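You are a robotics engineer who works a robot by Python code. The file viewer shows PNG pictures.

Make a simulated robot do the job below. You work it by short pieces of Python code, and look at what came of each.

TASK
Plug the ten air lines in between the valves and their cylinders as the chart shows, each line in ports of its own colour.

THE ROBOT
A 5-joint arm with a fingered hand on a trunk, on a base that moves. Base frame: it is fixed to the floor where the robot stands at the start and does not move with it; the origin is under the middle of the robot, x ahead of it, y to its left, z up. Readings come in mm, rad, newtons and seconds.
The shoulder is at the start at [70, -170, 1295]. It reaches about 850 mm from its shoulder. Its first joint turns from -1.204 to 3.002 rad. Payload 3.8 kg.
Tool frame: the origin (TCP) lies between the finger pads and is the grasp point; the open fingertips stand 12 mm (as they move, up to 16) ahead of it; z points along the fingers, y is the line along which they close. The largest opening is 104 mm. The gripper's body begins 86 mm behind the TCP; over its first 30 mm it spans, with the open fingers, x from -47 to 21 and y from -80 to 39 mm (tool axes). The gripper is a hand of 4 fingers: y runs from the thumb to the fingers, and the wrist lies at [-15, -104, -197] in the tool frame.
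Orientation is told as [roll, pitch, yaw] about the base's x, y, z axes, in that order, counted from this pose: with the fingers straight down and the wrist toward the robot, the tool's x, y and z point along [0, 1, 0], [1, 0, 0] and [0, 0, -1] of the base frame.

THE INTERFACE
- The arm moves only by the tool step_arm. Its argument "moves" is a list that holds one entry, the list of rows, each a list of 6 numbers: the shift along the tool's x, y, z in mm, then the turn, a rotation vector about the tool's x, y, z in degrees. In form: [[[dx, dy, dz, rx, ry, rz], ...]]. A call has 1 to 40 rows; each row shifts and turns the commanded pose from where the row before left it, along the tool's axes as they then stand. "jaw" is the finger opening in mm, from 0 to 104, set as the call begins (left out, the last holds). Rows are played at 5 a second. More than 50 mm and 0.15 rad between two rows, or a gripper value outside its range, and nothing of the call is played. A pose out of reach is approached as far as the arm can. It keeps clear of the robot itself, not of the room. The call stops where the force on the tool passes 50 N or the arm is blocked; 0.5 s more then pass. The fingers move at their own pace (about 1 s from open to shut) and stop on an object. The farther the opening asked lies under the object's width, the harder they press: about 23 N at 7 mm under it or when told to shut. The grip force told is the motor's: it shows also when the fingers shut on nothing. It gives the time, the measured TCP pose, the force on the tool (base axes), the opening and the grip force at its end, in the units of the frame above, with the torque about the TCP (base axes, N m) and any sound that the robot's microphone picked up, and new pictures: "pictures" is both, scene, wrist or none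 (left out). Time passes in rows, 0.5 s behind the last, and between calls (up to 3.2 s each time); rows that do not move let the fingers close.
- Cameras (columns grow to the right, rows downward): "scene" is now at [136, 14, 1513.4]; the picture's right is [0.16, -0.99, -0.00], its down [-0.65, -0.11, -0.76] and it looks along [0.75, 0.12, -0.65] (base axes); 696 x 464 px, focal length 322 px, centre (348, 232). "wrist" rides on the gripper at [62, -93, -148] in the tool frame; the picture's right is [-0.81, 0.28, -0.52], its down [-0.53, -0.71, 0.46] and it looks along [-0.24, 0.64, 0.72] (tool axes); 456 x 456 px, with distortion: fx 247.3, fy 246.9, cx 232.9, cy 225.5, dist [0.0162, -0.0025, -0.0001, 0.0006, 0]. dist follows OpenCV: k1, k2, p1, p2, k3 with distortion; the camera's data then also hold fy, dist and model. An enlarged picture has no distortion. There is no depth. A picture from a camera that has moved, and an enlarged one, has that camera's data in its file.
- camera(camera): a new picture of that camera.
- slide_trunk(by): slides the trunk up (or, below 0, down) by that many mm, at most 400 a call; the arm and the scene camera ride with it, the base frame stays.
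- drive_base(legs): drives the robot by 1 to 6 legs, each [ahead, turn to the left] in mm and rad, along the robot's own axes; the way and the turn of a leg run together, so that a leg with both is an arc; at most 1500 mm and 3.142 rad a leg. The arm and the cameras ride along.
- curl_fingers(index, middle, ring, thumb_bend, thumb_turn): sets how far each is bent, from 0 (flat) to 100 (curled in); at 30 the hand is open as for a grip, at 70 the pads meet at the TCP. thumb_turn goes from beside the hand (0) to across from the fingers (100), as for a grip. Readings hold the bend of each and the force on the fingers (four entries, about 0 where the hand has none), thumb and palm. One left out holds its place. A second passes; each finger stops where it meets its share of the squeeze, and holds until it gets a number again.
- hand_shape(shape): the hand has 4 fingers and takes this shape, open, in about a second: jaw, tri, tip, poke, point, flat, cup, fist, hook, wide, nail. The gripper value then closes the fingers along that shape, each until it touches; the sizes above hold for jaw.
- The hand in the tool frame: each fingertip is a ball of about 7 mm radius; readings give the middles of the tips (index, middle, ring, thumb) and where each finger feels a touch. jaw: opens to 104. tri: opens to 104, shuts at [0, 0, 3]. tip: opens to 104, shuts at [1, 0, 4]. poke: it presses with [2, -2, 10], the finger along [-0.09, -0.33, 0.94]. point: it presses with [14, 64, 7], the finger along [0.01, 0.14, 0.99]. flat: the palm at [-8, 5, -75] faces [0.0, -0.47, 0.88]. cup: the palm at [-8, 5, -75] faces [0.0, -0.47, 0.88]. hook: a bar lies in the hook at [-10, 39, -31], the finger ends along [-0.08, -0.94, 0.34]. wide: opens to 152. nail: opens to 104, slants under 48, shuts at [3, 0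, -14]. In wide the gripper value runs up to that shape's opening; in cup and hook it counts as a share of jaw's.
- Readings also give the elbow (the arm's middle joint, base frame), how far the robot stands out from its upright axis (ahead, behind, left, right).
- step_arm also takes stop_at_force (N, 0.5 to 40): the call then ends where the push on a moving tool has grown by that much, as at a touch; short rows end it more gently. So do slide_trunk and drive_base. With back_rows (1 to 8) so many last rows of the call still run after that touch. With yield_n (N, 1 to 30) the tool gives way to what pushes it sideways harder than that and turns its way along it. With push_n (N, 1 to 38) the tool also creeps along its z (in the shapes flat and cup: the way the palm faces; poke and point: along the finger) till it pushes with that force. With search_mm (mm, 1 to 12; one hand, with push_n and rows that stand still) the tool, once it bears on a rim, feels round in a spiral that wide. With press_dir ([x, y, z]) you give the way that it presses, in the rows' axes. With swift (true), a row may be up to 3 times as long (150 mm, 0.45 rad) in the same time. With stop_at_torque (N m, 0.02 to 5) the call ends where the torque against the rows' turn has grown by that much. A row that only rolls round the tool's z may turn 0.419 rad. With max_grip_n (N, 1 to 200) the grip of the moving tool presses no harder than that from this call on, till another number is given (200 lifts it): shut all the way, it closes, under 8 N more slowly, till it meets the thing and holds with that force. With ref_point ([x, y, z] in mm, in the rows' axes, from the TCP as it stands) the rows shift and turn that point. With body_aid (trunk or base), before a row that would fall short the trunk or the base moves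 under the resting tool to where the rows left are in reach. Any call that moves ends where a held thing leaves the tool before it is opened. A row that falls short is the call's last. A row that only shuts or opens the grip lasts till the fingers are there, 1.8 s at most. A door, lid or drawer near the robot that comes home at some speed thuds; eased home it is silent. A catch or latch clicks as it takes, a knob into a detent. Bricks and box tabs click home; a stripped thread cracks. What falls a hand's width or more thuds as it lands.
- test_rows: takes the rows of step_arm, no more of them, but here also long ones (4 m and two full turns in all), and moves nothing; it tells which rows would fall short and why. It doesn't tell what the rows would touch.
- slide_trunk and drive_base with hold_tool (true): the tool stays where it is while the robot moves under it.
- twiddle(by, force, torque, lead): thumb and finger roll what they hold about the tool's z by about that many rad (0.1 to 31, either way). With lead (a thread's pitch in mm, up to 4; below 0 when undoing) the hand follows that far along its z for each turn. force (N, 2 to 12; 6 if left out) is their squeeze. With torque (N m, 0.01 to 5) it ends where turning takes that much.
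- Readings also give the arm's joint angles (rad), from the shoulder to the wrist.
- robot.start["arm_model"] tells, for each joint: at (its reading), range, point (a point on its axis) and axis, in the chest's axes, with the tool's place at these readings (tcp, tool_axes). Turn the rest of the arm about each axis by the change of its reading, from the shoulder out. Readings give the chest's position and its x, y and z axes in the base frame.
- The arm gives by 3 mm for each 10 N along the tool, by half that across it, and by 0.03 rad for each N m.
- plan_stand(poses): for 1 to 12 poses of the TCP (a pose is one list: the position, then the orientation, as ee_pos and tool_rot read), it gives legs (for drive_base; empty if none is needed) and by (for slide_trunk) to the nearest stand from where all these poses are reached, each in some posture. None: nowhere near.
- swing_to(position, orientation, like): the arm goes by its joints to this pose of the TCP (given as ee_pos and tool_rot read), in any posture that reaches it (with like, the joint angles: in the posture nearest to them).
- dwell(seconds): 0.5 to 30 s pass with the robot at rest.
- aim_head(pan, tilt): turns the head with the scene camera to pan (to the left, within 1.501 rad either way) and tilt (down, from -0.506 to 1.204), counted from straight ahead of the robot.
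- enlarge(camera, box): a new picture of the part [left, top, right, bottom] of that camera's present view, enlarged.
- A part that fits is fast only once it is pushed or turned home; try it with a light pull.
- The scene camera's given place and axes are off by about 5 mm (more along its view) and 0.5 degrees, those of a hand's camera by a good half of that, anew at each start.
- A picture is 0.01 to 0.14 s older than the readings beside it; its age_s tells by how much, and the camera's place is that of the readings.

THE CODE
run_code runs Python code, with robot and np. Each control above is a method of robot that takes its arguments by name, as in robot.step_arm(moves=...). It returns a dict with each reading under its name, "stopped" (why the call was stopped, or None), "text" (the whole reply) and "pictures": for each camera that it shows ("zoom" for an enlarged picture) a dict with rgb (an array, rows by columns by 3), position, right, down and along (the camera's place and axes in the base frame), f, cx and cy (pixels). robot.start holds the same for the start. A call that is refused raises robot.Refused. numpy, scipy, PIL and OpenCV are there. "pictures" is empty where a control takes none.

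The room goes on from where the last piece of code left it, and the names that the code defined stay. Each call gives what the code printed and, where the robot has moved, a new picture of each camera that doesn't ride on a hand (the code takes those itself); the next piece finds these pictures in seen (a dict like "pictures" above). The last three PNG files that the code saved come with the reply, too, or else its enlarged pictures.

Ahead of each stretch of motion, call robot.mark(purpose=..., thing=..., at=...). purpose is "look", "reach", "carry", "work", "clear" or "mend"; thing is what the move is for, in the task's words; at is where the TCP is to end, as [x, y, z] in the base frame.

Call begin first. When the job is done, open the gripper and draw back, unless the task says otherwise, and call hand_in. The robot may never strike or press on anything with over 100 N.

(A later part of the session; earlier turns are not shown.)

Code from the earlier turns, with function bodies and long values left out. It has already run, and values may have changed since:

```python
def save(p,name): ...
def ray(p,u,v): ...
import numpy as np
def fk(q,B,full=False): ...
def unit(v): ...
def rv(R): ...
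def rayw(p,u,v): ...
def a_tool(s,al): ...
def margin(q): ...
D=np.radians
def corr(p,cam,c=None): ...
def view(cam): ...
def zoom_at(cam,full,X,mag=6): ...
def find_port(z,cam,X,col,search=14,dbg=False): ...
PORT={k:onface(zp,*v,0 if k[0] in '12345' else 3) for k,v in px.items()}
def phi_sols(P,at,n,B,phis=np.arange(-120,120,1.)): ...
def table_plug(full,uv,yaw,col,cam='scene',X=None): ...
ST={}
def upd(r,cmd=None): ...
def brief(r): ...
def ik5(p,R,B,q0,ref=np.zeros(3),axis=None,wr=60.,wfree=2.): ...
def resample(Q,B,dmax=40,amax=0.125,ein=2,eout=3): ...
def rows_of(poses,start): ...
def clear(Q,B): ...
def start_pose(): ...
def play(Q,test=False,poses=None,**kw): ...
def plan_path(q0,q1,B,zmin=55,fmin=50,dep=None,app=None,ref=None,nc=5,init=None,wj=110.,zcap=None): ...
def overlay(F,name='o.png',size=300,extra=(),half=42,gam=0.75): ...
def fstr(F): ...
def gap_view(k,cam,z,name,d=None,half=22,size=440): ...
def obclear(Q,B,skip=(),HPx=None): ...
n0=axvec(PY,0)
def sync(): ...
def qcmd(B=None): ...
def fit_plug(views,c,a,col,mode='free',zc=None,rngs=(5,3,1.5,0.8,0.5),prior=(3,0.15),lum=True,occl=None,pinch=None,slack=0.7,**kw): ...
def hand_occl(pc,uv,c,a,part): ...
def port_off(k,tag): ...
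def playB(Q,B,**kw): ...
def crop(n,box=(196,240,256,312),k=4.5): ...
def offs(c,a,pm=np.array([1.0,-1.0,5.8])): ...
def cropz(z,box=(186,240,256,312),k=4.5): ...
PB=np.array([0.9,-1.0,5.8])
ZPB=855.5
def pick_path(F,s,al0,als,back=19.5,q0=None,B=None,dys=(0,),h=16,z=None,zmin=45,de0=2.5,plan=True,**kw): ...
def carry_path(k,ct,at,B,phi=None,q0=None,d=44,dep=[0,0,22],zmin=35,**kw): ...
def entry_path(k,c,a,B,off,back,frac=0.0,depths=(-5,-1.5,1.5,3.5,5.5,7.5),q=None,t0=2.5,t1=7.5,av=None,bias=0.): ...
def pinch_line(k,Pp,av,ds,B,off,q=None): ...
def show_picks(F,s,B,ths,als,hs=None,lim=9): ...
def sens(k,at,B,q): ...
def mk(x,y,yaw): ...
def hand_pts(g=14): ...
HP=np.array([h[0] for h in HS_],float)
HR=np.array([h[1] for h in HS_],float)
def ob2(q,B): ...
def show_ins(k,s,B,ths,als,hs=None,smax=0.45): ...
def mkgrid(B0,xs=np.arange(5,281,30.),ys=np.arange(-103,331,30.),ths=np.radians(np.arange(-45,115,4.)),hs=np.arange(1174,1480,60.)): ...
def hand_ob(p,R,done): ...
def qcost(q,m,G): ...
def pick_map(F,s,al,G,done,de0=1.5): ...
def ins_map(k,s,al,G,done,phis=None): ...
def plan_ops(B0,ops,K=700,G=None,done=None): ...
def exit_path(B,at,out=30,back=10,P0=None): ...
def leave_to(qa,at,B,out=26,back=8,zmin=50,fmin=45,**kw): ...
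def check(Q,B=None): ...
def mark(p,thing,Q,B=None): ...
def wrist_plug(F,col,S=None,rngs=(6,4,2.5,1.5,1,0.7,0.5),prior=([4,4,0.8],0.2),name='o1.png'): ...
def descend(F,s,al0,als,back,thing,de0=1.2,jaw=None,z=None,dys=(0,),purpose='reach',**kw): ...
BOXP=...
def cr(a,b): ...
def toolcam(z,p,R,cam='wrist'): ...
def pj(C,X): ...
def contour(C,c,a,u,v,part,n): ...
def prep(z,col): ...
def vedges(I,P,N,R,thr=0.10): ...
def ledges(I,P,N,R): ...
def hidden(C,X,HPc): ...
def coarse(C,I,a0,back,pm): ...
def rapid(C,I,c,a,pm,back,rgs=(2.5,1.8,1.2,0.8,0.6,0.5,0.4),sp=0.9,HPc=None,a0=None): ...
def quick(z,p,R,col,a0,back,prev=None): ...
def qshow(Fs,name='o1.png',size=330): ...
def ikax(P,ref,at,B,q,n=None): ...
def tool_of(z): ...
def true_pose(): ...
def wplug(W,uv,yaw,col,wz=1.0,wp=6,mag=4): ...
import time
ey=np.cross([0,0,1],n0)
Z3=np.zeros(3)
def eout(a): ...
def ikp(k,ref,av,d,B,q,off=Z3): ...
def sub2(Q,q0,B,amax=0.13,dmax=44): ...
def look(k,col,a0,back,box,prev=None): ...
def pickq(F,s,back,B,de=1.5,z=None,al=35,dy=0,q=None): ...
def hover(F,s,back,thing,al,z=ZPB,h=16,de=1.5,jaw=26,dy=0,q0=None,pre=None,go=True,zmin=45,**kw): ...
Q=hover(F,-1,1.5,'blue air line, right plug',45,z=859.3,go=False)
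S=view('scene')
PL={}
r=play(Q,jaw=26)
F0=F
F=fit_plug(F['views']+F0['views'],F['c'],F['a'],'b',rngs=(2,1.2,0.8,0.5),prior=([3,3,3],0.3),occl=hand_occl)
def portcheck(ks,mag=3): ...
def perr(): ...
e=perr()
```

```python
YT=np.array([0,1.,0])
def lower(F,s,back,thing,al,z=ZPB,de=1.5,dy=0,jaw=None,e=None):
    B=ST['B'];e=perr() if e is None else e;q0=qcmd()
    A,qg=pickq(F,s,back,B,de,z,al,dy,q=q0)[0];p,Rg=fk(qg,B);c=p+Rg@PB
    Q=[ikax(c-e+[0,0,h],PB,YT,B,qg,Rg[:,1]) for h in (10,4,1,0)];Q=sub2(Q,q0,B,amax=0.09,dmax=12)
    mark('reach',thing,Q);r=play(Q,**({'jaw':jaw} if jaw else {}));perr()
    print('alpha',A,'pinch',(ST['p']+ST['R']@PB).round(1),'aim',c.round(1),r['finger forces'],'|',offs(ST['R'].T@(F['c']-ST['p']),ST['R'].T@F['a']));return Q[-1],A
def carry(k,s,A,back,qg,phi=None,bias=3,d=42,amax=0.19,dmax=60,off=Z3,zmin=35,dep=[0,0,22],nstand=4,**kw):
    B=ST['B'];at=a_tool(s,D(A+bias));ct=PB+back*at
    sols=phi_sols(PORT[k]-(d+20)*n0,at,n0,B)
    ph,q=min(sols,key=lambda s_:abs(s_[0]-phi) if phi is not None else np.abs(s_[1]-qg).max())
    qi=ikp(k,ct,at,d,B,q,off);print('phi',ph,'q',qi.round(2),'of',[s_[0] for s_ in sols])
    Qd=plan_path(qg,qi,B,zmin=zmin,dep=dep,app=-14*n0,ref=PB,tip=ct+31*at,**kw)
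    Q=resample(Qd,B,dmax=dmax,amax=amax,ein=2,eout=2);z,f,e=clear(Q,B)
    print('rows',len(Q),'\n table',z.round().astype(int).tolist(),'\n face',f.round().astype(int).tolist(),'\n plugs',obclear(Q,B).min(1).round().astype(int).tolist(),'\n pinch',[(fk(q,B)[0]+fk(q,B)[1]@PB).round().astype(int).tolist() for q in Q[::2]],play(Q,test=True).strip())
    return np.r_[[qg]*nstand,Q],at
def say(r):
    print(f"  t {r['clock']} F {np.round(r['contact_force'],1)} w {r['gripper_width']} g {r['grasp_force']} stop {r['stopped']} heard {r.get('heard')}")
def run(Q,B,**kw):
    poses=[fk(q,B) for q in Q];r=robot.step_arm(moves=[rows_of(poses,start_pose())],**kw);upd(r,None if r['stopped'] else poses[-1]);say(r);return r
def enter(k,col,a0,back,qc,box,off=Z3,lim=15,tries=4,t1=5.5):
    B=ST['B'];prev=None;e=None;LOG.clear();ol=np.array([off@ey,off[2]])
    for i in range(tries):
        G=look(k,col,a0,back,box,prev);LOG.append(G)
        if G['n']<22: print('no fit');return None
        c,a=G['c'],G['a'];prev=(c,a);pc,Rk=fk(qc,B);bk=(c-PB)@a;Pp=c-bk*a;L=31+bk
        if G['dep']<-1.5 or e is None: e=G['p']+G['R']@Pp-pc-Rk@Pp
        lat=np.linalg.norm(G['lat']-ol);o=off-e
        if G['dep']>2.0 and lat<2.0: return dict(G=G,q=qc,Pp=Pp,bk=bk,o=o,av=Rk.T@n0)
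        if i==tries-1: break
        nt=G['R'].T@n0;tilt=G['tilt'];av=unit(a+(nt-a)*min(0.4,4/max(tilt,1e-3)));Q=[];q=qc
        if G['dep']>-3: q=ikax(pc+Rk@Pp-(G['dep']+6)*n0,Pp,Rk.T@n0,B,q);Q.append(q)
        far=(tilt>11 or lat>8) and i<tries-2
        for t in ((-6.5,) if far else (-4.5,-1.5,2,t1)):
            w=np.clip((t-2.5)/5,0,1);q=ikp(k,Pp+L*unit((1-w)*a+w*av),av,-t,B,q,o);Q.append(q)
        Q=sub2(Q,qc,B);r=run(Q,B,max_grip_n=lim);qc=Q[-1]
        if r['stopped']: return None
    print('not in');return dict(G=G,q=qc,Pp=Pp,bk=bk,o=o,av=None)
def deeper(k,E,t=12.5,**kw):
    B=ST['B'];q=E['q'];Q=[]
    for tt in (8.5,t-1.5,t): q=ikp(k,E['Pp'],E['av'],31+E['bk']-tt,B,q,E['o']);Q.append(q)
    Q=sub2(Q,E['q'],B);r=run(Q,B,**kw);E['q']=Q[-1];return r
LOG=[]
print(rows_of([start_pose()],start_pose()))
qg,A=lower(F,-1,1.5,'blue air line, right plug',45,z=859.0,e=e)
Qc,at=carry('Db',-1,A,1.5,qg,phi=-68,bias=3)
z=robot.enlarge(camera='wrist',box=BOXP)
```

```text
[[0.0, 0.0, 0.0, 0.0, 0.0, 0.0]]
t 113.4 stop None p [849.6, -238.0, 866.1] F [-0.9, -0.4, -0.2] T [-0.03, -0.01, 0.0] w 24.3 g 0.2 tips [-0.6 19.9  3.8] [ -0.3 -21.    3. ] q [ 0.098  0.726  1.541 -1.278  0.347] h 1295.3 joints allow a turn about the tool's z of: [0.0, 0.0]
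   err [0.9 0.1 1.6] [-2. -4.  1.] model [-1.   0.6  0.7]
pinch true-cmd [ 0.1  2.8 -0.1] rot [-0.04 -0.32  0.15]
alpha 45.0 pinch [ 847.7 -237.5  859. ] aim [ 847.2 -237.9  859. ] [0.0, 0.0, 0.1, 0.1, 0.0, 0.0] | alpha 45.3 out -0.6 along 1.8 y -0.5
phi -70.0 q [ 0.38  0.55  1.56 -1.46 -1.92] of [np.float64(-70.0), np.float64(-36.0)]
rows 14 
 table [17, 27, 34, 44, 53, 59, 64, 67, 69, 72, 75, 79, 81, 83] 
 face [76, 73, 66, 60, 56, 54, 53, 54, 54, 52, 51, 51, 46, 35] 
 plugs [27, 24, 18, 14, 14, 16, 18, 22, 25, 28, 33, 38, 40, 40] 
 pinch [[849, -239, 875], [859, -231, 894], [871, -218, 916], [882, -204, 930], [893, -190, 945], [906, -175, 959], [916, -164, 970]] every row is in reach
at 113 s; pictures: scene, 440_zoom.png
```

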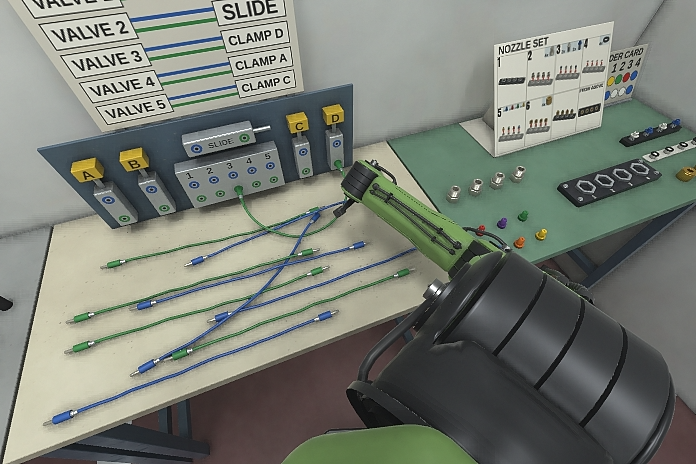

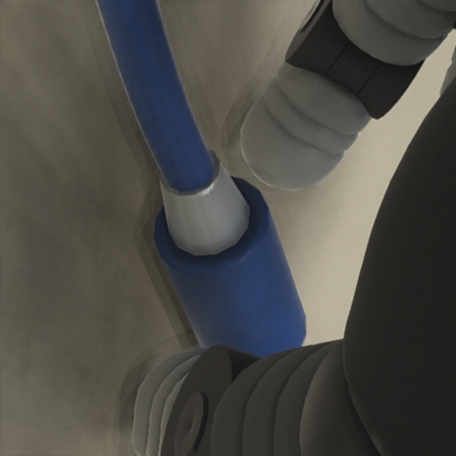

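```python
poff=-0.4*ey
Qc,at=carry('Db',-1,A,1.8,qg,phi=-68,bias=3,off=poff-np.array([0.1,2.8,0]),amax=0.21)
B=ST['B'];mark('carry','blue air line to cylinder D',Qc);t0=time.time()
r=run(Qc,B,jaw=0,max_grip_n=12,swift=True)
E=None
if not r['stopped']:
    robot.mark(purpose='work',thing='blue plug into cylinder D blue port',at=(PORT['Db']-25*n0).round().tolist())
    E=enter('Db','b',at,1.8,Qc[-1],BOXP,off=poff)
    if E and E['av'] is not None:
        r=deeper('Db',E,stop_at_force=14);LOG.append(look('Db','b',at,1.8,BOXP,(E['G']['c'],E['G']['a'])))
if LOG: qshow(LOG[-4:],'o1.png')
```

```text
phi -70.0 q [ 0.38  0.56  1.56 -1.46 -1.92] of [np.float64(-70.0), np.float64(-36.0)]
rows 14 
 table [17, 26, 34, 43, 53, 59, 64, 66, 69, 71, 75, 78, 81, 82] 
 face [76, 74, 67, 60, 56, 54, 53, 55, 55, 52, 51, 51, 46, 36] 
 plugs [27, 24, 18, 14, 14, 15, 17, 21, 25, 28, 33, 38, 40, 40] 
 pinch [[849, -239, 875], [858, -231, 894], [870, -219, 915], [882, -205, 930], [893, -192, 945], [906, -178, 959], [916, -168, 970]] every row is in reach
  t 118.3 F [0.7 0.8 0.7] w 0.1 g 4.0 stop stopped in row 18: the held thing left the tool; the commanded pose is now the measured one heard None
at 118 s; pictures: scene
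```

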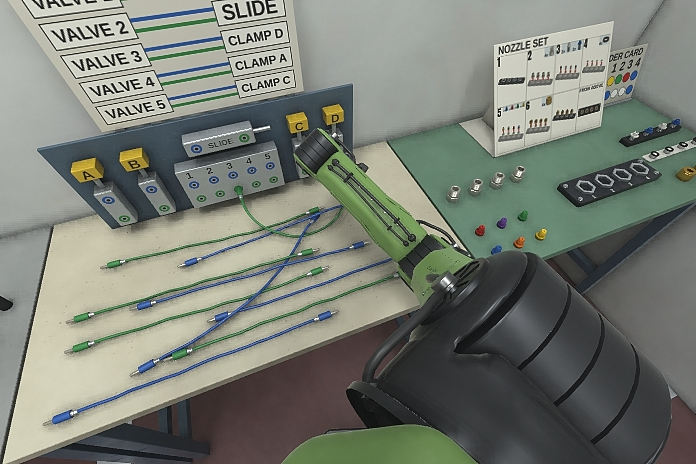

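```python
W=view('wrist');save(W,'w.png');print(r['text'][:1500])
```

```text
clock: 118.3
ee_pos: [909.0, -165.0, 970.2]
tool_rot: [-0.932, 1.173, 1.471]
contact_force: [0.7, 0.8, 0.7]
torque: [0.01, -0.02, 0.01]
gripper_width: 0.1
grasp_force: 4.0
shape: tip
bend: [69.0, 93.0, 95.0, 70.0, 100.0]
finger forces: [0.0, 0.0, 0.0, 0.0, 0.0, 0.0]
fingertips: [[1.0, 7.2, 4.3], [-8.8, -3.8, -47.0], [-24.8, -6.8, -54.6], [-0.3, -7.1, 2.2]]
joint angles: [0.342, 0.571, 0.0, 1.609, 0.0, -1.471, -1.805]
elbow: [523.9, -193.8, 1032.8]
joints allow a turn about the tool's z of: [0.0, 0.0]
trunk travel left (down, up): [-747.0, 193.0]
robot x, y, heading: [183.1, 19.1, 0.512]
stands out: [578.0, 272.0, 309.0, 532.0]
chest position: [183.3, 15.8, 1294.5]
chest axes: [[0.8727, 0.4882, 0.0004], [-0.4882, 0.8727, 0.0003], [-0.0002, -0.0005, 1.0]]
head pan, tilt: [-0.819, 0.92]
stopped in row 18: the held thing left the tool; the commanded pose is now the measured one
at 118 s; pictures: w.png
```

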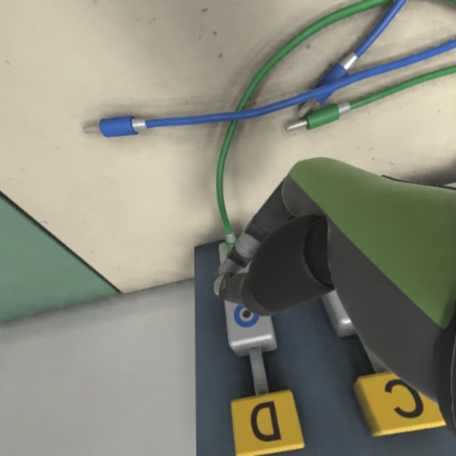

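```python
upd(r);sync()
F1=wplug(W,(117,126),-90,'b',wz=0.2,wp=1.5);overlay(F1,'o1.png',400)
S=view('scene');z=zoom_at('scene',S,F1['c'],4);save(z,'z.png')
```

```text
sync: meas-cmd [-1.2 -0.1  1.3] [-0. -2.  1.]
c [ 837.  -228.8  860.5] yaw -92.2 pit -10.6 n [164] med [0.1]
at 118 s; pictures: scene, o1.png, z.png
```

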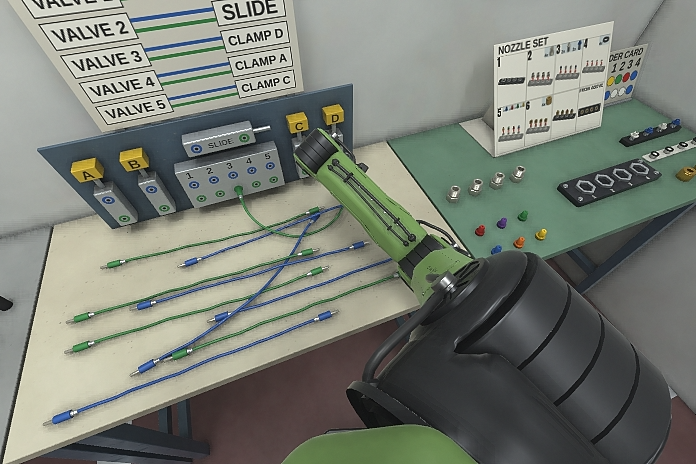

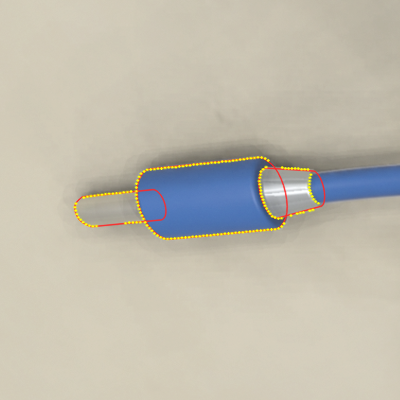

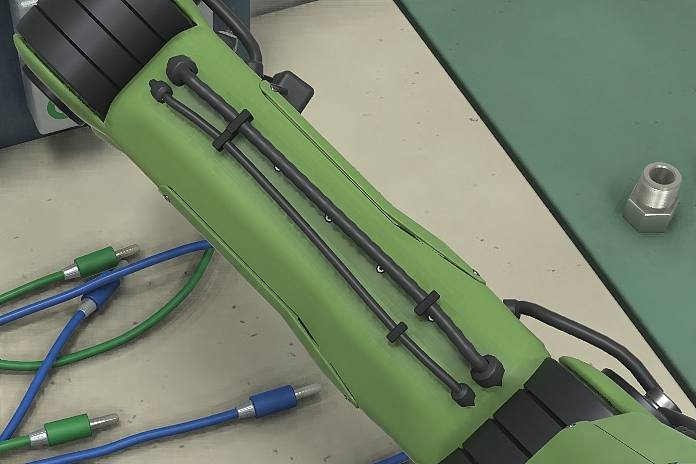

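```python
F=F1;B=ST['B'].copy()
def insopts(k,s,al,Bq):
    at=a_tool(s,D(al));o=[]
    for ph,q in phi_sols(PORT[k]-35*n0,at,n0,Bq,np.arange(-100,100,2.)):
        qa=ikp(k,PB,at,50,Bq,q);qb=ikp(k,PB,at,15,Bq,qa)
        o.append((int(ph),qb.round(1).tolist(),round(float(min(margin(qa),margin(qb))),2),round(float(np.abs(qa-qb).max()),2)))
    return o
for h in (1200,1295,1400,1480):
  for th in (20,29.3,36,45):
    Bq=B.copy();Bq[2]=D(th);Bq[3]=h;pk=pickq(F,-1,1.5,Bq,z=858)
    print(h,th,[(float(A),q.round(1).tolist()) for A,q in pk],insopts('Db',-1,pk[0][0] if pk else 40,Bq))
```

```text
1200 20 [(35.5, [0.4, 0.6, 1.7, -1.6, 0.2])] [(-54, [0.9, 0.3, 1.3, -1.7, -2.0], 0.2, 0.2)]
1200 29.3 [(45.5, [0.2, 0.8, 1.8, -1.6, 0.3])] [(-70, [0.6, 0.6, 1.5, -1.7, -2.0], 0.26, 0.17), (-14, [-0.8, 2.1, 1.4, 0.3, 0.7], 0.39, 0.29)]
1200 36 [(54.1, [0.0, 0.9, 1.8, -1.7, 0.4])] [(-86, [0.4, 0.8, 1.7, -1.6, -2.0], 0.34, 0.15)]
1200 45 [] [(-90, [0.3, 0.9, 1.5, -1.7, -1.8], 0.17, 0.15)]
1295 20 [(31.5, [0.3, 0.5, 1.5, -1.3, 0.2])] [(-52, [0.8, 0.3, 1.1, -1.5, -1.9], 0.4, 0.23)]
1295 29.3 [(39.2, [0.1, 0.7, 1.6, -1.3, 0.4])] [(-64, [0.6, 0.5, 1.3, -1.5, -1.9], 0.43, 0.18), (-32, [-1.1, 2.4, 1.3, 0.1, 0.8], 0.04, 0.17)]
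1295 36 [(45.7, [-0.0, 0.8, 1.6, -1.4, 0.6])] [(-74, [0.4, 0.7, 1.4, -1.4, -1.8], 0.48, 0.16), (-22, [-0.9, 2.0, 1.4, 0.0, 0.5], 0.21, 0.41)]
1295 45 [(55.9, [-0.3, 1.0, 1.6, -1.5, 0.7])] [(-92, [0.0, 0.9, 1.5, -1.4, -1.7], 0.56, 0.14)]
1400 20 [(26.5, [0.3, 0.4, 1.2, -0.9, 0.3])] [(-50, [0.9, 0.3, 0.6, -1.2, -1.8], 0.59, 0.34)]
1400 29.3 [(31.7, [0.1, 0.6, 1.2, -1.0, 0.5])] [(-58, [0.6, 0.5, 0.9, -1.2, -1.7], 0.66, 0.23)]
1400 36 [(35.9, [-0.0, 0.7, 1.3, -1.0, 0.6])] [(-66, [0.5, 0.6, 1.1, -1.2, -1.7], 0.67, 0.2)]
1400 45 [(42.5, [-0.2, 0.8, 1.3, -1.1, 0.8])] [(-76, [0.2, 0.7, 1.2, -1.2, -1.6], 0.72, 0.18)]
1480 20 [(23.0, [0.4, 0.4, 0.7, -0.6, 0.3])] []
1480 29.3 [(26.5, [0.2, 0.5, 0.8, -0.6, 0.4])] [(-54, [0.8, 0.4, 0.3, -0.8, -1.7], 0.3, 0.42)]
1480 36 [(29.1, [0.1, 0.6, 0.9, -0.6, 0.6])] [(-60, [0.6, 0.5, 0.5, -0.9, -1.7], 0.51, 0.34)]
1480 45 [(32.9, [-0.1, 0.7, 0.9, -0.7, 0.8])] [(-68, [0.4, 0.6, 0.7, -1.0, -1.5], 0.68, 0.26)]
at 118 s; pictures: none, as the robot has not moved
```

```python
robot.mark(purpose='mend',thing='fallen blue plug',at=[837,-228,865])
r=robot.drive_base(legs=[[0,D(4)]]);upd(r);print(brief(r),ST['B']);sync();B=ST['B']
print(insopts('Db',-1,43,B))
Q=hover(F,-1,1.5,'blue air line, right plug',42,z=857.5,go=False)
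print([(fk(q,B)[0]+fk(q,B)[1]@PB).round().astype(int).tolist() for q in Q])
```

```text
t 119.7 stop None p [921.5, -115.8, 968.8] F [0.7, -0.3, 0.4] T [-0.02, 0.0, 0.0] w 0.1 g 12.4 tips [1.2 4.7 4.2] [ 0.2 -4.3  3. ] q [ 0.342  0.571  1.607 -1.471 -1.805] h 1294.5  [ 183.6     15.8      0.577 1294.5  ]
   sync: meas-cmd [0.2 0.2 0.1] [0. 0. 1.]
[(-70, [0.5, 0.6, 1.4, -1.5, -1.9], 0.46, 0.17), (-28, [-1.0, 2.2, 1.4, 0.1, 0.7], 0.12, 0.2)]
alpha 42.8 q [ 0.02  0.78  1.58 -1.36  0.5 ]
rows 17 
 table [78, 76, 73, 71, 69, 68, 66, 65, 62, 58, 54, 49, 43, 37, 30, 23, 16] 
 face [37, 43, 49, 52, 55, 58, 59, 59, 59, 61, 65, 69, 74, 79, 83, 84, 85] 
 plugs [54, 50, 44, 38, 32, 26, 22, 17, 15, 16, 17, 15, 14, 16, 21, 24, 23] 
 elbow 183.0 every row is in reach
[[922, -123, 966], [916, -128, 963], [907, -135, 958], [900, -142, 952], [894, -149, 947], [888, -157, 942], [883, -164, 937], [877, -171, 932], [871, -178, 927], [866, -185, 922], [860, -193, 916], [854, -201, 910], [849, -208, 904], [844, -215, 896], [840, -221, 888], [838, -225, 881], [837, -227, 874]]
at 120 s; pictures: scene
```

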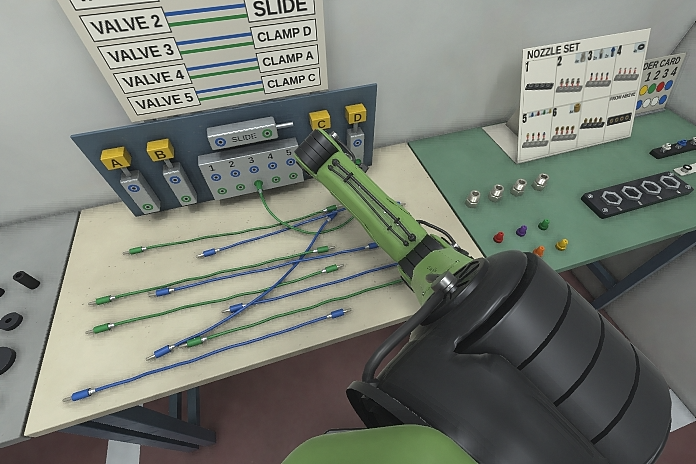

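```python
mark('mend','fallen blue plug',Q);r=play(Q,jaw=26)
F0=F;F=wrist_plug(F0,'b',prior=([3,3,3],0.3))
F=fit_plug(F['views']+F0['views'],F['c'],F['a'],'b',rngs=(2,1.2,0.8,0.5),prior=([3,3,3],0.3),occl=hand_occl);print(fstr(F))
po=portcheck(['Db']);e=perr();print(r['fingertips'])
```

```text
t 123.6 stop None p [838.5, -225.7, 878.1] F [0.3, 1.0, 0.6] T [-0.03, -0.04, 0.02] w 22.4 g 0.1 tips [ 0.3 20.2  3.3] [  0.2 -20.7   3.7] q [ 0.028  0.794  1.614 -1.412  0.487] h 1294.5 joints allow a turn about the tool's z of: [0.0, 0.0]
   err [ 0.2 -0.7 -0.7] [ 1. -1. -5.] model [ 0.1 -0.7 -0.1]
c [ 837.2 -229.5  858. ] yaw -90.1 pit -10.6 n [80] med [0.15] [] moved [ 0.3 -0.7 -2.4]
c [ 837.2 -229.5  858. ] yaw -90.0 pit -10.9 n [82, 0] med [0.15, None]
Db seen off (left,up) -0.60 0.03 view angle 22 (np.float64(11.366666666666664), 0.9271020293235779)
pinch true-cmd [ 0.8  1.8 -1.7] rot [ 0.02 -0.08 -0.32]
[[0.3, 20.2, 3.3], [-9.6, -3.6, -46.8], [-25.8, -7.2, -56.2], [0.2, -20.7, 3.7]]
at 124 s; pictures: scene, w.png, o1.png
```

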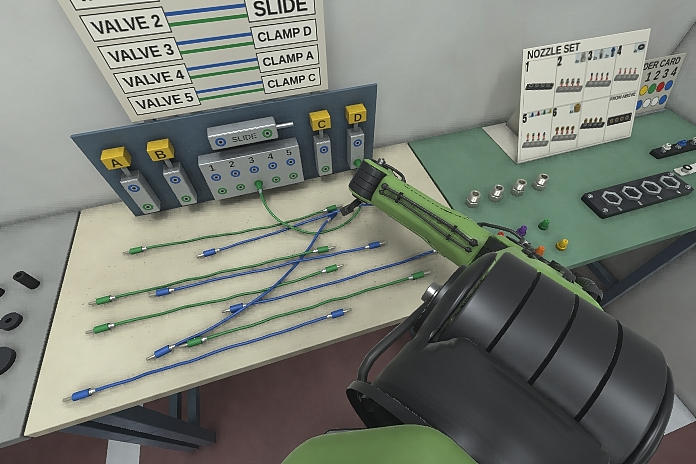

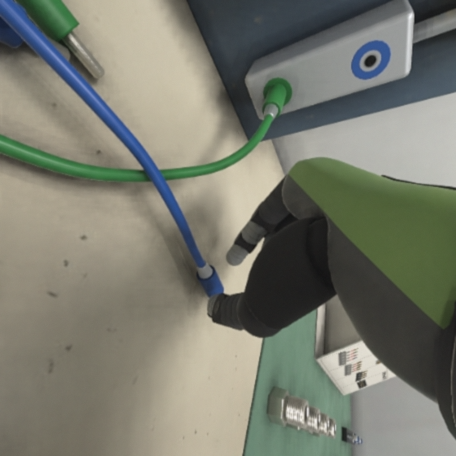

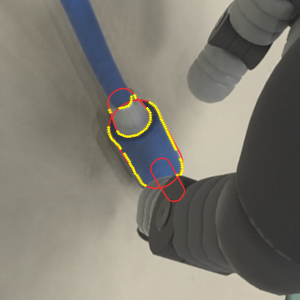

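```python
F=fit_plug(F['views'][:1],F['c'],F['a'],'b',rngs=(2,1.2,0.8,0.5),prior=([3,3,3],0.3),occl=hand_occl,mode='table',zc=859.3,wz=6,wp=0.3);print(fstr(F))
qg,A=lower(F,-1,1.5,'blue air line, right plug',42,z=856.3,e=e,de=0.5)
Qc,at=carry('Db',-1,A,1.5,qg,phi=-28,bias=3,off=-0.5*ey-e,amax=0.135,dmax=44)
zz=robot.enlarge(camera='wrist',box=BOXP);print([k for k in zz.keys()])
```

```text
c [ 835.8 -227.9  859.3] yaw -92.2 pit -10.8 n [83] med [0.06]
t 124.9 stop None p [836.6, -225.5, 863.4] F [-0.2, 0.6, -0.5] T [0.02, 0.01, -0.04] w 22.4 g 0.0 tips [ 0.3 20.2  3.3] [  0.2 -20.7   3.7] q [-0.005  0.791  1.602 -1.353  0.531] h 1294.5 joints allow a turn about the tool's z of: [0.0, 0.0]
   err [0.4 0.5 0. ] [-1. -2.  2.] model [-0.5 -1.7  0.1]
pinch true-cmd [ 1.8  2.4 -1.4] rot [ 0.05 -0.17 -0.08]
alpha 42.3 pinch [ 836.9 -225.9  856.5] aim [ 835.8 -226.5  856.3] [0.1, 0.0, 0.0, 0.0, 0.0, 0.0] | alpha 42.6 out -3.2 along 1.6 y -1.0
phi -22.0 q [-0.89  2.02  1.53  0.02  0.52] of [np.float64(-73.0), np.float64(-22.0)]
rows 17 
 table [12, 21, 27, 32, 41, 50, 58, 67, 75, 83, 90, 96, 101, 104, 107, 108, 108] 
 face [87, 85, 83, 83, 84, 84, 84, 81, 78, 75, 72, 67, 62, 57, 51, 43, 36] 
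 plugs [25, 27, 26, 25, 29, 33, 34, 35, 36, 39, 41, 43, 46, 49, 51, 51, 50] 
 pinch [[837, -228, 871], [847, -225, 886], [857, -218, 901], [867, -211, 919], [876, -203, 934], [885, -194, 948], [897, -184, 961], [911, -171, 971], [925, -165, 973]] every row is in reach
['stopped', 'text', '5.70 times; it has an f, cx and cy of its own', 'pictures']
at 125 s; pictures: scene, 477_zoom.png
```

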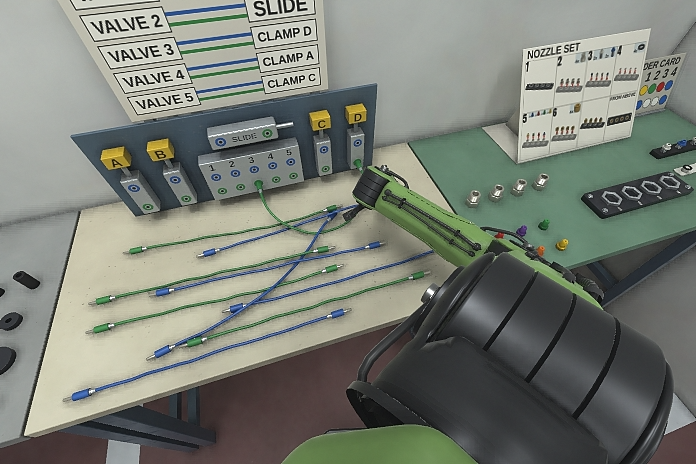

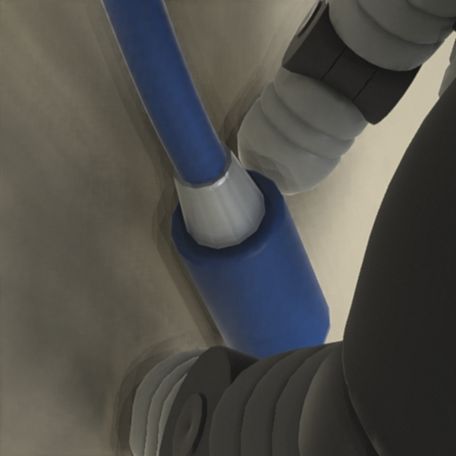

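```python
B=ST['B'];mark('carry','blue air line to cylinder D',Qc)
r=run(Qc[:5],B,jaw=0,max_grip_n=8);print(r['fingertips'][0],r['fingertips'][3],r['finger forces']);t0=time.time();LOG=[];prev=None
for i in range(5):
    tt=time.time()-t0;G=look('Db','b',a_tool(-1,D(A)),1.5,BOXP,prev);prev=(G['c'],G['a']);LOG.append(G);print('      t %.1f'%tt,G['c'].round(2),np.degrees(G['a'][1]).round(1))
r=robot.dwell(seconds=0.5);say(r);print(r['fingertips'][0],r['fingertips'][3],r['finger forces'])
qshow([LOG[0],LOG[2],LOG[4]],'o1.png',400)
```

```text
t 127.0 F [-0.6  0.1 -1.1] w 11.2 g 3.7 stop None heard None
[1.1, 11.2, 4.3] [0.6, -13.9, 2.8] [4.0, 0.1, 0.0, 0.0, 4.1, 0.1]
  look n 51/71 tip depth -138.8 off [ -91.5 -102.6] dir -56.8 -6.3 | alpha 39.1 out -2.4 along 1.7 y -0.1
      t 0.0 [-1.84 -1.09  4.98] 1.2
  look n 52/71 tip depth -138.7 off [ -91.5 -102.7] dir -56.9 -6.2 | alpha 38.9 out -2.4 along 1.8 y -0.1
      t 1.2 [-1.89 -1.06  5.06] 1.2
  look n 48/71 tip depth -138.7 off [ -91.5 -102.8] dir -56.8 -6.2 | alpha 39.0 out -2.4 along 1.8 y -0.1
      t 2.3 [-1.87 -1.06  5.05] 1.1
  look n 54/71 tip depth -138.7 off [ -91.4 -102.7] dir -56.8 -6.2 | alpha 39.0 out -2.4 along 1.7 y -0.1
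      t 3.0 [-1.86 -1.11  4.97] 1.1
  look n 51/70 tip depth -138.7 off [ -91.4 -102.7] dir -56.9 -6.2 | alpha 38.9 out -2.4 along 1.7 y -0.1
      t 3.9 [-1.88 -1.1   5.01] 1.1
  t 127.7 F [-0.2 -0.7  0.1] w 11.2 g 3.7 stop None heard None
[1.1, 11.2, 4.3] [0.6, -13.9, 2.8] [4.0, 0.0, 0.0, 0.0, 4.0, 0.0]
at 128 s; pictures: scene, o1.png
```

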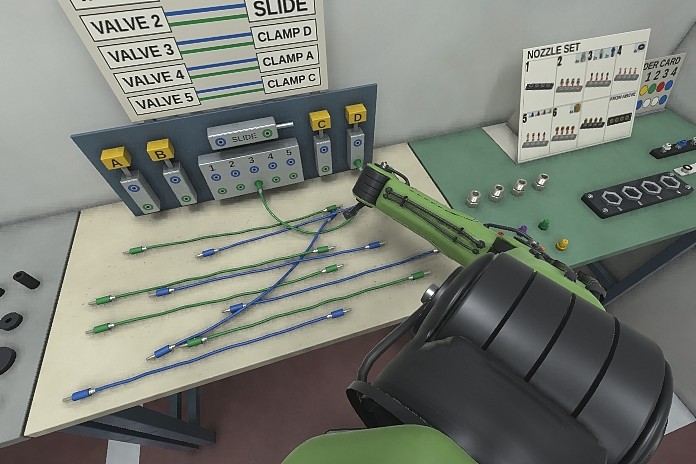

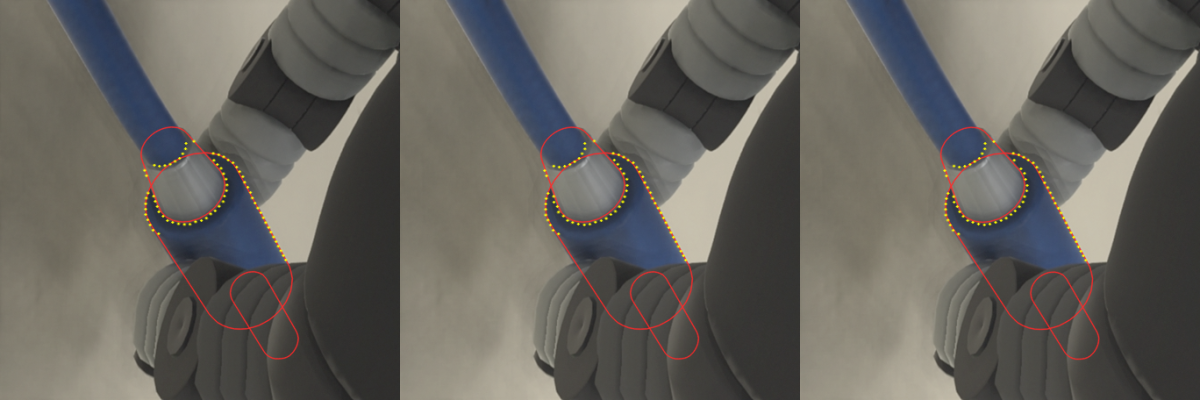

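```python
LOG0=LOG[-1];LOG=[]
r=run(Qc[5:13],B);print(r['fingertips'][0],r['fingertips'][3],r['finger forces'])
G1=look('Db','b',LOG0['a'],1.7,BOXP,(LOG0['c'],LOG0['a']));E=None
if not r['stopped']:
    r=run(Qc[13:],B);print(r['fingertips'][0],r['fingertips'][3],r['finger forces'])
    if not r['stopped']:
        robot.mark(purpose='work',thing='blue plug into cylinder D blue port',at=(PORT['Db']-25*n0).round().tolist())
        E=enter('Db','b',G1['a'],1.7,Qc[-1],BOXP,off=-0.5*ey,lim=12)
        if E and E['av'] is not None:
            r=deeper('Db',E,stop_at_force=14,max_grip_n=15);LOG.append(look('Db','b',at,1.8,BOXP,(E['G']['c'],E['G']['a'])))
qshow(([G1]+LOG)[-4:],'o1.png')
```

```text
t 129.9 F [ 1.4 -0.3  0. ] w 11.2 g 3.5 stop None heard None
[1.1, 11.2, 4.3] [0.6, -13.9, 2.8] [3.5, 0.1, 0.0, 0.1, 3.7, 0.1]
  look n 54/71 tip depth -73.1 off [-58.3 -27.1] dir -38.2 15.2 | alpha 31.0 out -2.1 along 2.6 y -0.1
  t 132.4 F [ 0.4 -0.5 -0.1] w 9.3 g 4.0 stop None heard None
[1.1, 11.2, 4.3] [-0.7, -14.2, 2.6] [3.5, 0.1, 0.0, 0.0, 3.3, 0.1]
  look n 73/75 tip depth -12.5 off [ 2.2 17.9] dir 3.6 26.1 | alpha 19.0 out -1.7 along 4.2 y -0.9
  t 134.0 F [ 0.6  0.2 -1.4] w 11.1 g 5.5 stop None heard None
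  look n 75/78 tip depth -8.7 off [1.5 4.1] dir 3.2 10.7 | alpha 11.4 out -1.5 along 4.2 y -0.3
  t 134.9 F [-0.6  1.2 -0.4] w 11.1 g 5.3 stop None heard None
  look n 67/75 tip depth -6.4 off [2.  1.6] dir 2.8 11.2 | alpha 8.9 out -1.4 along 4.3 y -0.0
  t 136.4 F [-2.4  0.2 -1.6] w 11.1 g 8.6 stop None heard None
  look n 79/79 tip depth 3.4 off [-0.8 -2.3] dir -0.6 10.3 | alpha 13.0 out -1.7 along 3.6 y 0.1
not in
at 136 s; pictures: scene, o1.png
```

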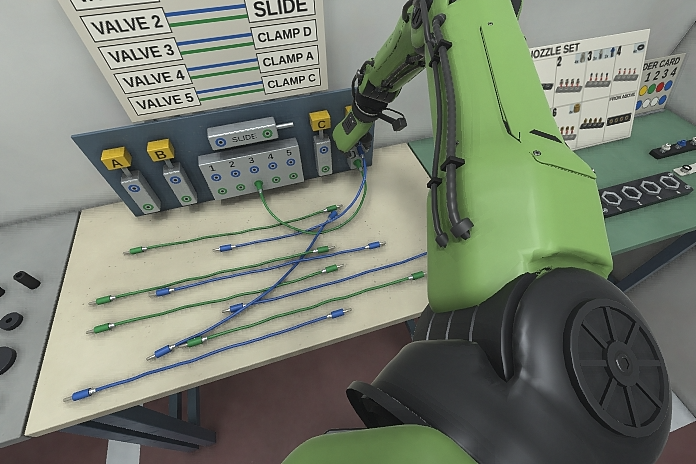

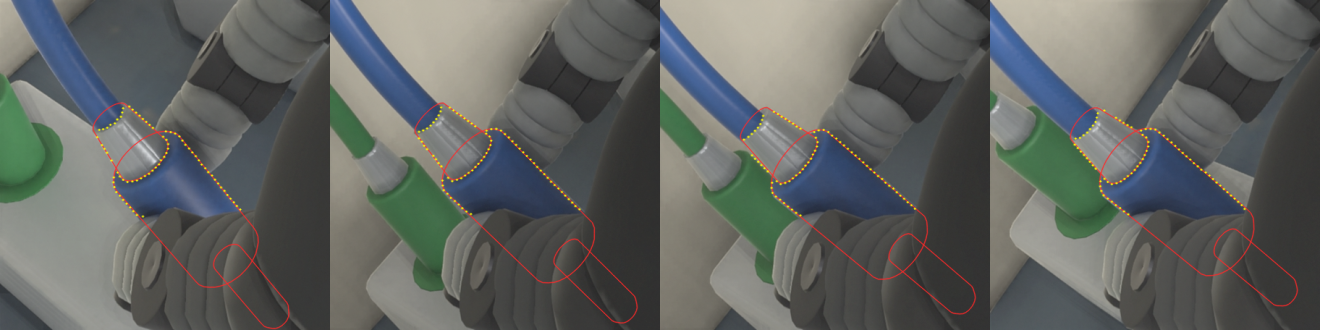

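```python
print(ST['q'],E['q'].round(3),margin(E['q']));G=look('Db','b',E['G']['a'],3.6,BOXP,(E['G']['c'],E['G']['a']))
S=view('scene');z=zoom_at('scene',S,PORT['Db']-15*n0,6);gap_view('Db','scene',z,'g.png',half=45)
p,R=fk(E['q'],B);print('cmd tip',((p+R@(G['c']+31*G['a']))-PORT['Db']).round(1),'true-cmd',(G['p']+G['R']@PB-p-R@PB).round(1),np.degrees(rv(G['R']@R.T)).round(1),'o',E['o'].round(1))
print(clear([E['q']],B));W=view('wrist');save(W,'w.png')
```

```text
[-1.136  2.279  1.127  0.485  1.072] [-1.137  2.281  1.129  0.479  1.073] 0.014999999999999902
  look n 77/79 tip depth 3.5 off [-0.8 -2.2] dir -0.6 10.5 | alpha 12.7 out -1.6 along 3.7 y 0.1
cmd tip [ 5.2 -1.3 -1.3] true-cmd [-1.7  0.7 -0.8] [0.1 0.2 0. ] o [-0.4 -2.6  0. ]
(array([98.109]), array([6.224]), array([510.648]))
at 136 s; pictures: g.png, w.png
```

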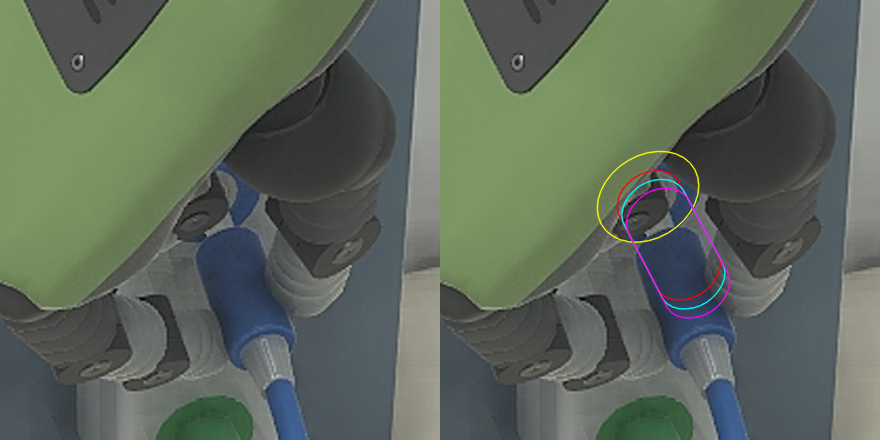

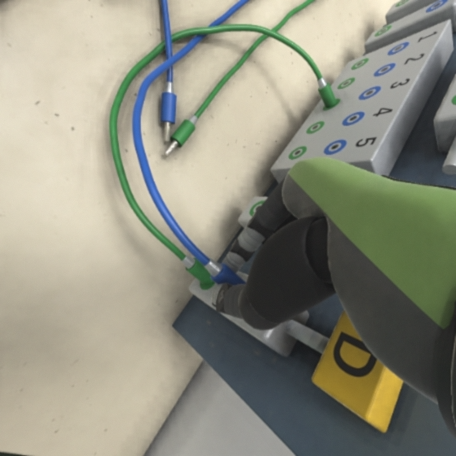

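```python
def both(k,col,G,name='o1.png'):
    S=view('scene');zs=zoom_at('scene',S,G['cw'],6)
    H=fit_plug([('scene',zs),('wrist',G['z'])],G['cw'],G['aw'],col,rngs=(2.5,1.5,1,0.6,0.5),prior=(3,0.1),occl=hand_occl);overlay(H,name,400)
    t=H['c']+31*H['a']-PORT[k];print(fstr(H),'tip depth %.1f off %.1f %.1f'%(t@n0,t@ey,t[2]),'dir %.1f %.1f'%(np.degrees(H['a']@ey),np.degrees(H['a'][2])),'c-cw',(H['c']-G['cw']).round(1));return H
true_pose();H=both('Db','b',G)
```

```text
c [ 942.8 -160.5  965.5] yaw 2.3 pit 12.9 n [83, 94] med [0.12, 0.07] tip depth 3.7 off 0.1 1.0 dir -1.2 12.8 c-cw [0.4 1.3 2. ]
at 136 s; pictures: o1.png
```

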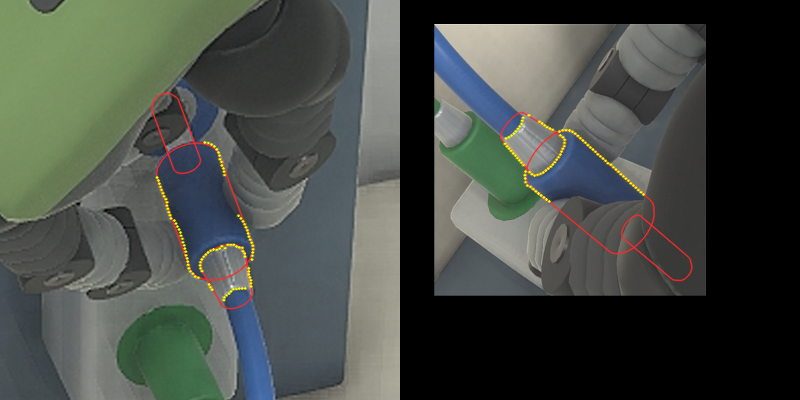

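```python
print('two-view in tool frame',(ST['R'].T@(H['c']-ST['p'])).round(1),(ST['R'].T@H['a']).round(3),'single',G['c'].round(1),G['a'].round(3))
Sc=corr(S,'scene')
def pf(X,k): v=X-PORT[k];return np.stack([-v@n0,v@ey,v[...,2]],-1)
def nearparts(q,k,B,lim=10):
    p,R=fk(q,B);X=pf(p+HP@R.T,k);i=np.where(X[:,0]-HR<lim)[0]
    return [(X[j].round().astype(int).tolist(),round(float(HR[j]))) for j in i]
q=E['q'];p,R=fk(q,B);Pp=ST['R'].T@(H['c']-3.7*H['a']-ST['p']);P0=p+R@Pp;Q=[]
for f,u in ((1,2.5),(3,5),(5.5,6.9),(8.5,7.2)):
    q=ik5(P0+f*n0+[0,0,u]-0.2*ey,R,B,q,Pp);Q.append(q);pp,RR=fk(q,B);print(q.round(3),np.degrees(rv(RR@R.T)).round(1),(pp+RR@Pp-P0).round(1))
print(nearparts(Q[-1],'Db',B))
Wc=corr(W,'wrist')
for uv in ((313,378),(388,433),(345,312),(402,385),(290,355),(308,313),(190,287),(172,325)):
    o,d=rayw(Wc,*uv);print(uv,[pf(o+d*((PORT['Db']+dd*n0-o)@n0)/(d@n0),'Db').round() for dd in (0,)])
```

```text
two-view in tool frame [-4.3 -0.6  3. ] [-0.98  -0.065  0.188] single [-3.  -0.9  5. ] [-0.975 -0.039  0.22 ]
[-1.133  2.28   1.124  0.489  1.072] [0.2 0.  0.1] [ 1.  -0.1  2.5]
[-1.133  2.283  1.113  0.499  1.075] [0.2 0.  0.1] [ 3. -0.  5.]
[-1.137  2.289  1.101  0.507  1.08 ] [-0. -0. -0.] [5.5 0.1 6.9]
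[-1.147  2.298  1.087  0.51   1.088] [-0.5 -0.1 -0.2] [8.5 0.3 7.2]
[([7, 30, 30], 9), ([11, 10, 44], 8), ([15, 58, 59], 13)]
(313, 378) [array([  0., -22.,  60.])]
(388, 433) [array([ -0., -23.,  96.])]
(345, 312) [array([ 0., 18., 60.])]
(402, 385) [array([ 0., -3., 95.])]
(290, 355) [array([  0., -19.,  42.])]
(308, 313) [array([ 0.,  9., 40.])]
(190, 287) [array([ -0., -17., -84.])]
(172, 325) [array([  0., -53., -72.])]
at 136 s; pictures: none, as the robot has not moved
```

```python
r=run(np.array(Q),B,max_grip_n=15,stop_at_force=14);print(r['finger forces'])
G=look('Db','b',G['a'],3.6,BOXP,None);true_pose();H=both('Db','b',G)
```

```text
t 137.6 F [-5.8  0.5 -1.1] w 9.2 g 15.1 stop None heard None
[15.1, 0.0, 0.0, 0.0, 14.7, 0.1]
  look n 77/79 tip depth 9.7 off [-0.7 -0. ] dir -1.4 2.6 | alpha 20.1 out -1.5 along 1.8 y 0.2
c [ 948. -160.  970.] yaw 1.9 pit 5.5 n [97, 89] med [0.1, 0.08] tip depth 9.5 off 0.0 1.6 dir -1.6 5.5 c-cw [-0.1  0.8  0.1]
at 138 s; pictures: scene, o1.png
```

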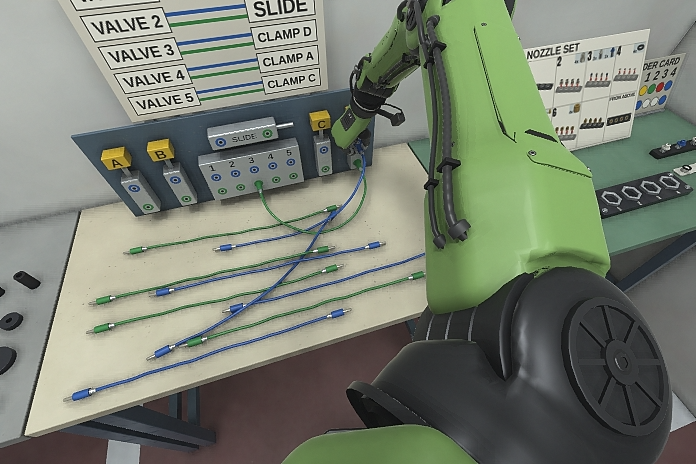

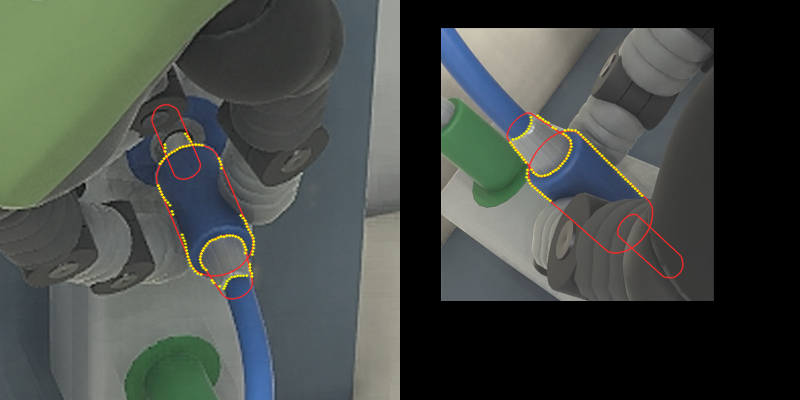

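```python
PS=np.array([0.85,-1.2,3.6])
def regrip(k,s,al,dc,q0,o,drop=1.5,jaw=23,go=True):
    B=ST['B'];at=a_tool(s,D(al));q1=ikp(k,PS,at,dc+19.5,B,q0,o-[0,0,drop]);p0,R0=fk(q0,B);p1,R1=fk(q1,B)
    Q=[];q=q0
    for t in (0.3,0.7,1):
        P=(p0+R0@PS)*(1-t)+(p1+R1@PS)*t;q=ikax(P,PS,unit((1-t)*(R0.T@n0)+t*at),B,q);Q.append(q)
    Q=np.r_[[q0],sub2(Q,q0,B)];print('regrip rows',len(Q),'margin',[round(margin(q),2) for q in Q],'face',clear(Q,B)[1].round(),'plugs',obclear(Q,B).min().round())
    if go:
        robot.mark(purpose='work',thing='take the plug by its ferrule to press it home',at=p1.round().tolist());r=run(Q,B,jaw=jaw)
    return Q[-1],at
qr,at=regrip('Db',-1,36,21.4,Q[-1],E['o'])
def pinchat(k):
    true_pose();return pf(ST['p']+ST['R']@PS,k)
print(pinchat('Db'))
def plugin(k,col,dc,name='o1.png',cams=('scene','wrist')):
    c=PORT[k]-dc*n0;v=[(cam,zoom_at(cam,view(cam),c-8*n0,6 if cam=='scene' else 4)) for cam in cams];true_pose()
    H=fit_plug(v,c,n0.copy(),col,rngs=(3.5,2.5,1.5,1,0.6,0.5),prior=(2,0.07),occl=hand_occl);overlay(H,name,400)
    print(fstr(H),'tip',pf(H['c']+31*H['a'],k).round(1),'ferrule',pf(H['c']-19.5*H['a'],k).round(1));return H
H=plugin('Db','b',21.4)
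```

```text
regrip rows 4 margin [np.float64(0.0), np.float64(0.07), np.float64(0.14), np.float64(0.18)] face [-2.  7. 20. 29.] plugs 44.0
  t 139.0 F [ 0.2  0.4 -0.6] w 22.2 g 0.0 stop None heard None
[41.072 -1.024 -2.233]
c [ 946.2 -161.7  972.6] yaw 2.3 pit 3.2 n [2, 73] med [0.15, 0.08] tip [-7.8 -1.3  3. ] ferrule [42.7 -0.2  0.1]
at 139 s; pictures: scene, o1.png
```

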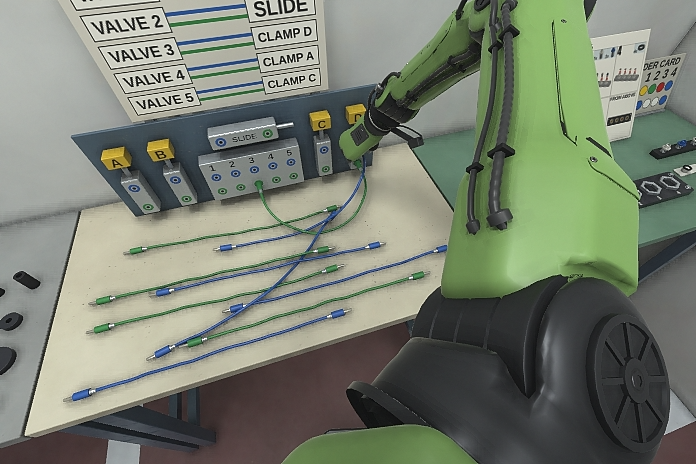

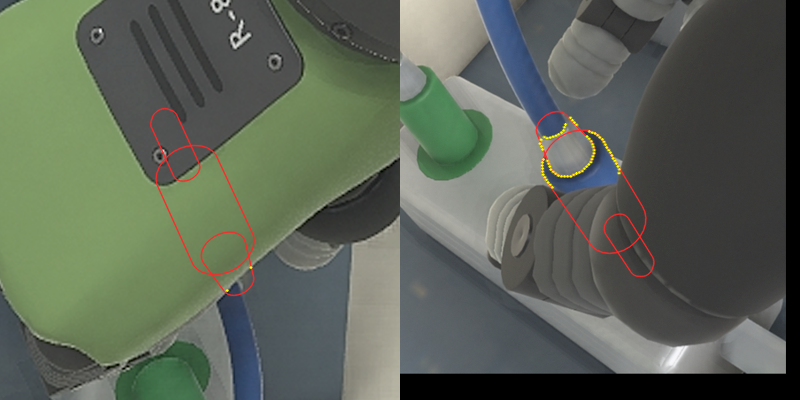

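```python
def home(k,at,q0,o,d0,lim=13,dend=16.3,ref=None,close=3,drop=1.5,go=True):
    B=ST['B'];ref=PS if ref is None else ref;Q=[q0]*close;q=q0
    ds=[d for d in (38,34,30,26,22,19) if d<d0-2 and d>dend+1.5]+[dend,dend]
    for i,d in enumerate(ds+[22,30,34.5,34.5]):
        q=ikp(k,ref,at,d,B,q,o-[0,0,drop*max(0,1-(i+1)/3)]);Q.append(q)
    Q=np.array(Q);print('margin',round(min(margin(q) for q in Q),2),'plugs',obclear(Q[-3:],B).min().round())
    if not go: return Q
    robot.mark(purpose='work',thing='press the plug home in port '+k+' and pull lightly',at=fk(Q[-1],B)[0].round().tolist())
    r=run(Q,B,jaw=0,max_grip_n=lim,stop_at_force=34);print(r['finger forces'],r['fingertips'][0],r['fingertips'][3],'pinch',pinchat(k).round(1));return Q[-1],r
qh,r=home('Db',at,qr,E['o']+0.7*ey,41)
gap_view('Db','wrist',zoom_at('wrist',view('wrist'),PORT['Db']-13*n0,4),'g.png',half=35);
```

```text
margin 0.09 plugs 44.0
  t 142.7 F [-0.4  2.4 -0.1] w 1.5 g 12.9 stop None heard None
[13.5, 0.1, 0.1, 0.0, 11.4, 0.0] [3.4, 5.6, 4.0] [1.2, -11.5, 3.0] pinch [34.9 -0.2 -0.6]
at 143 s; pictures: scene, g.png
```

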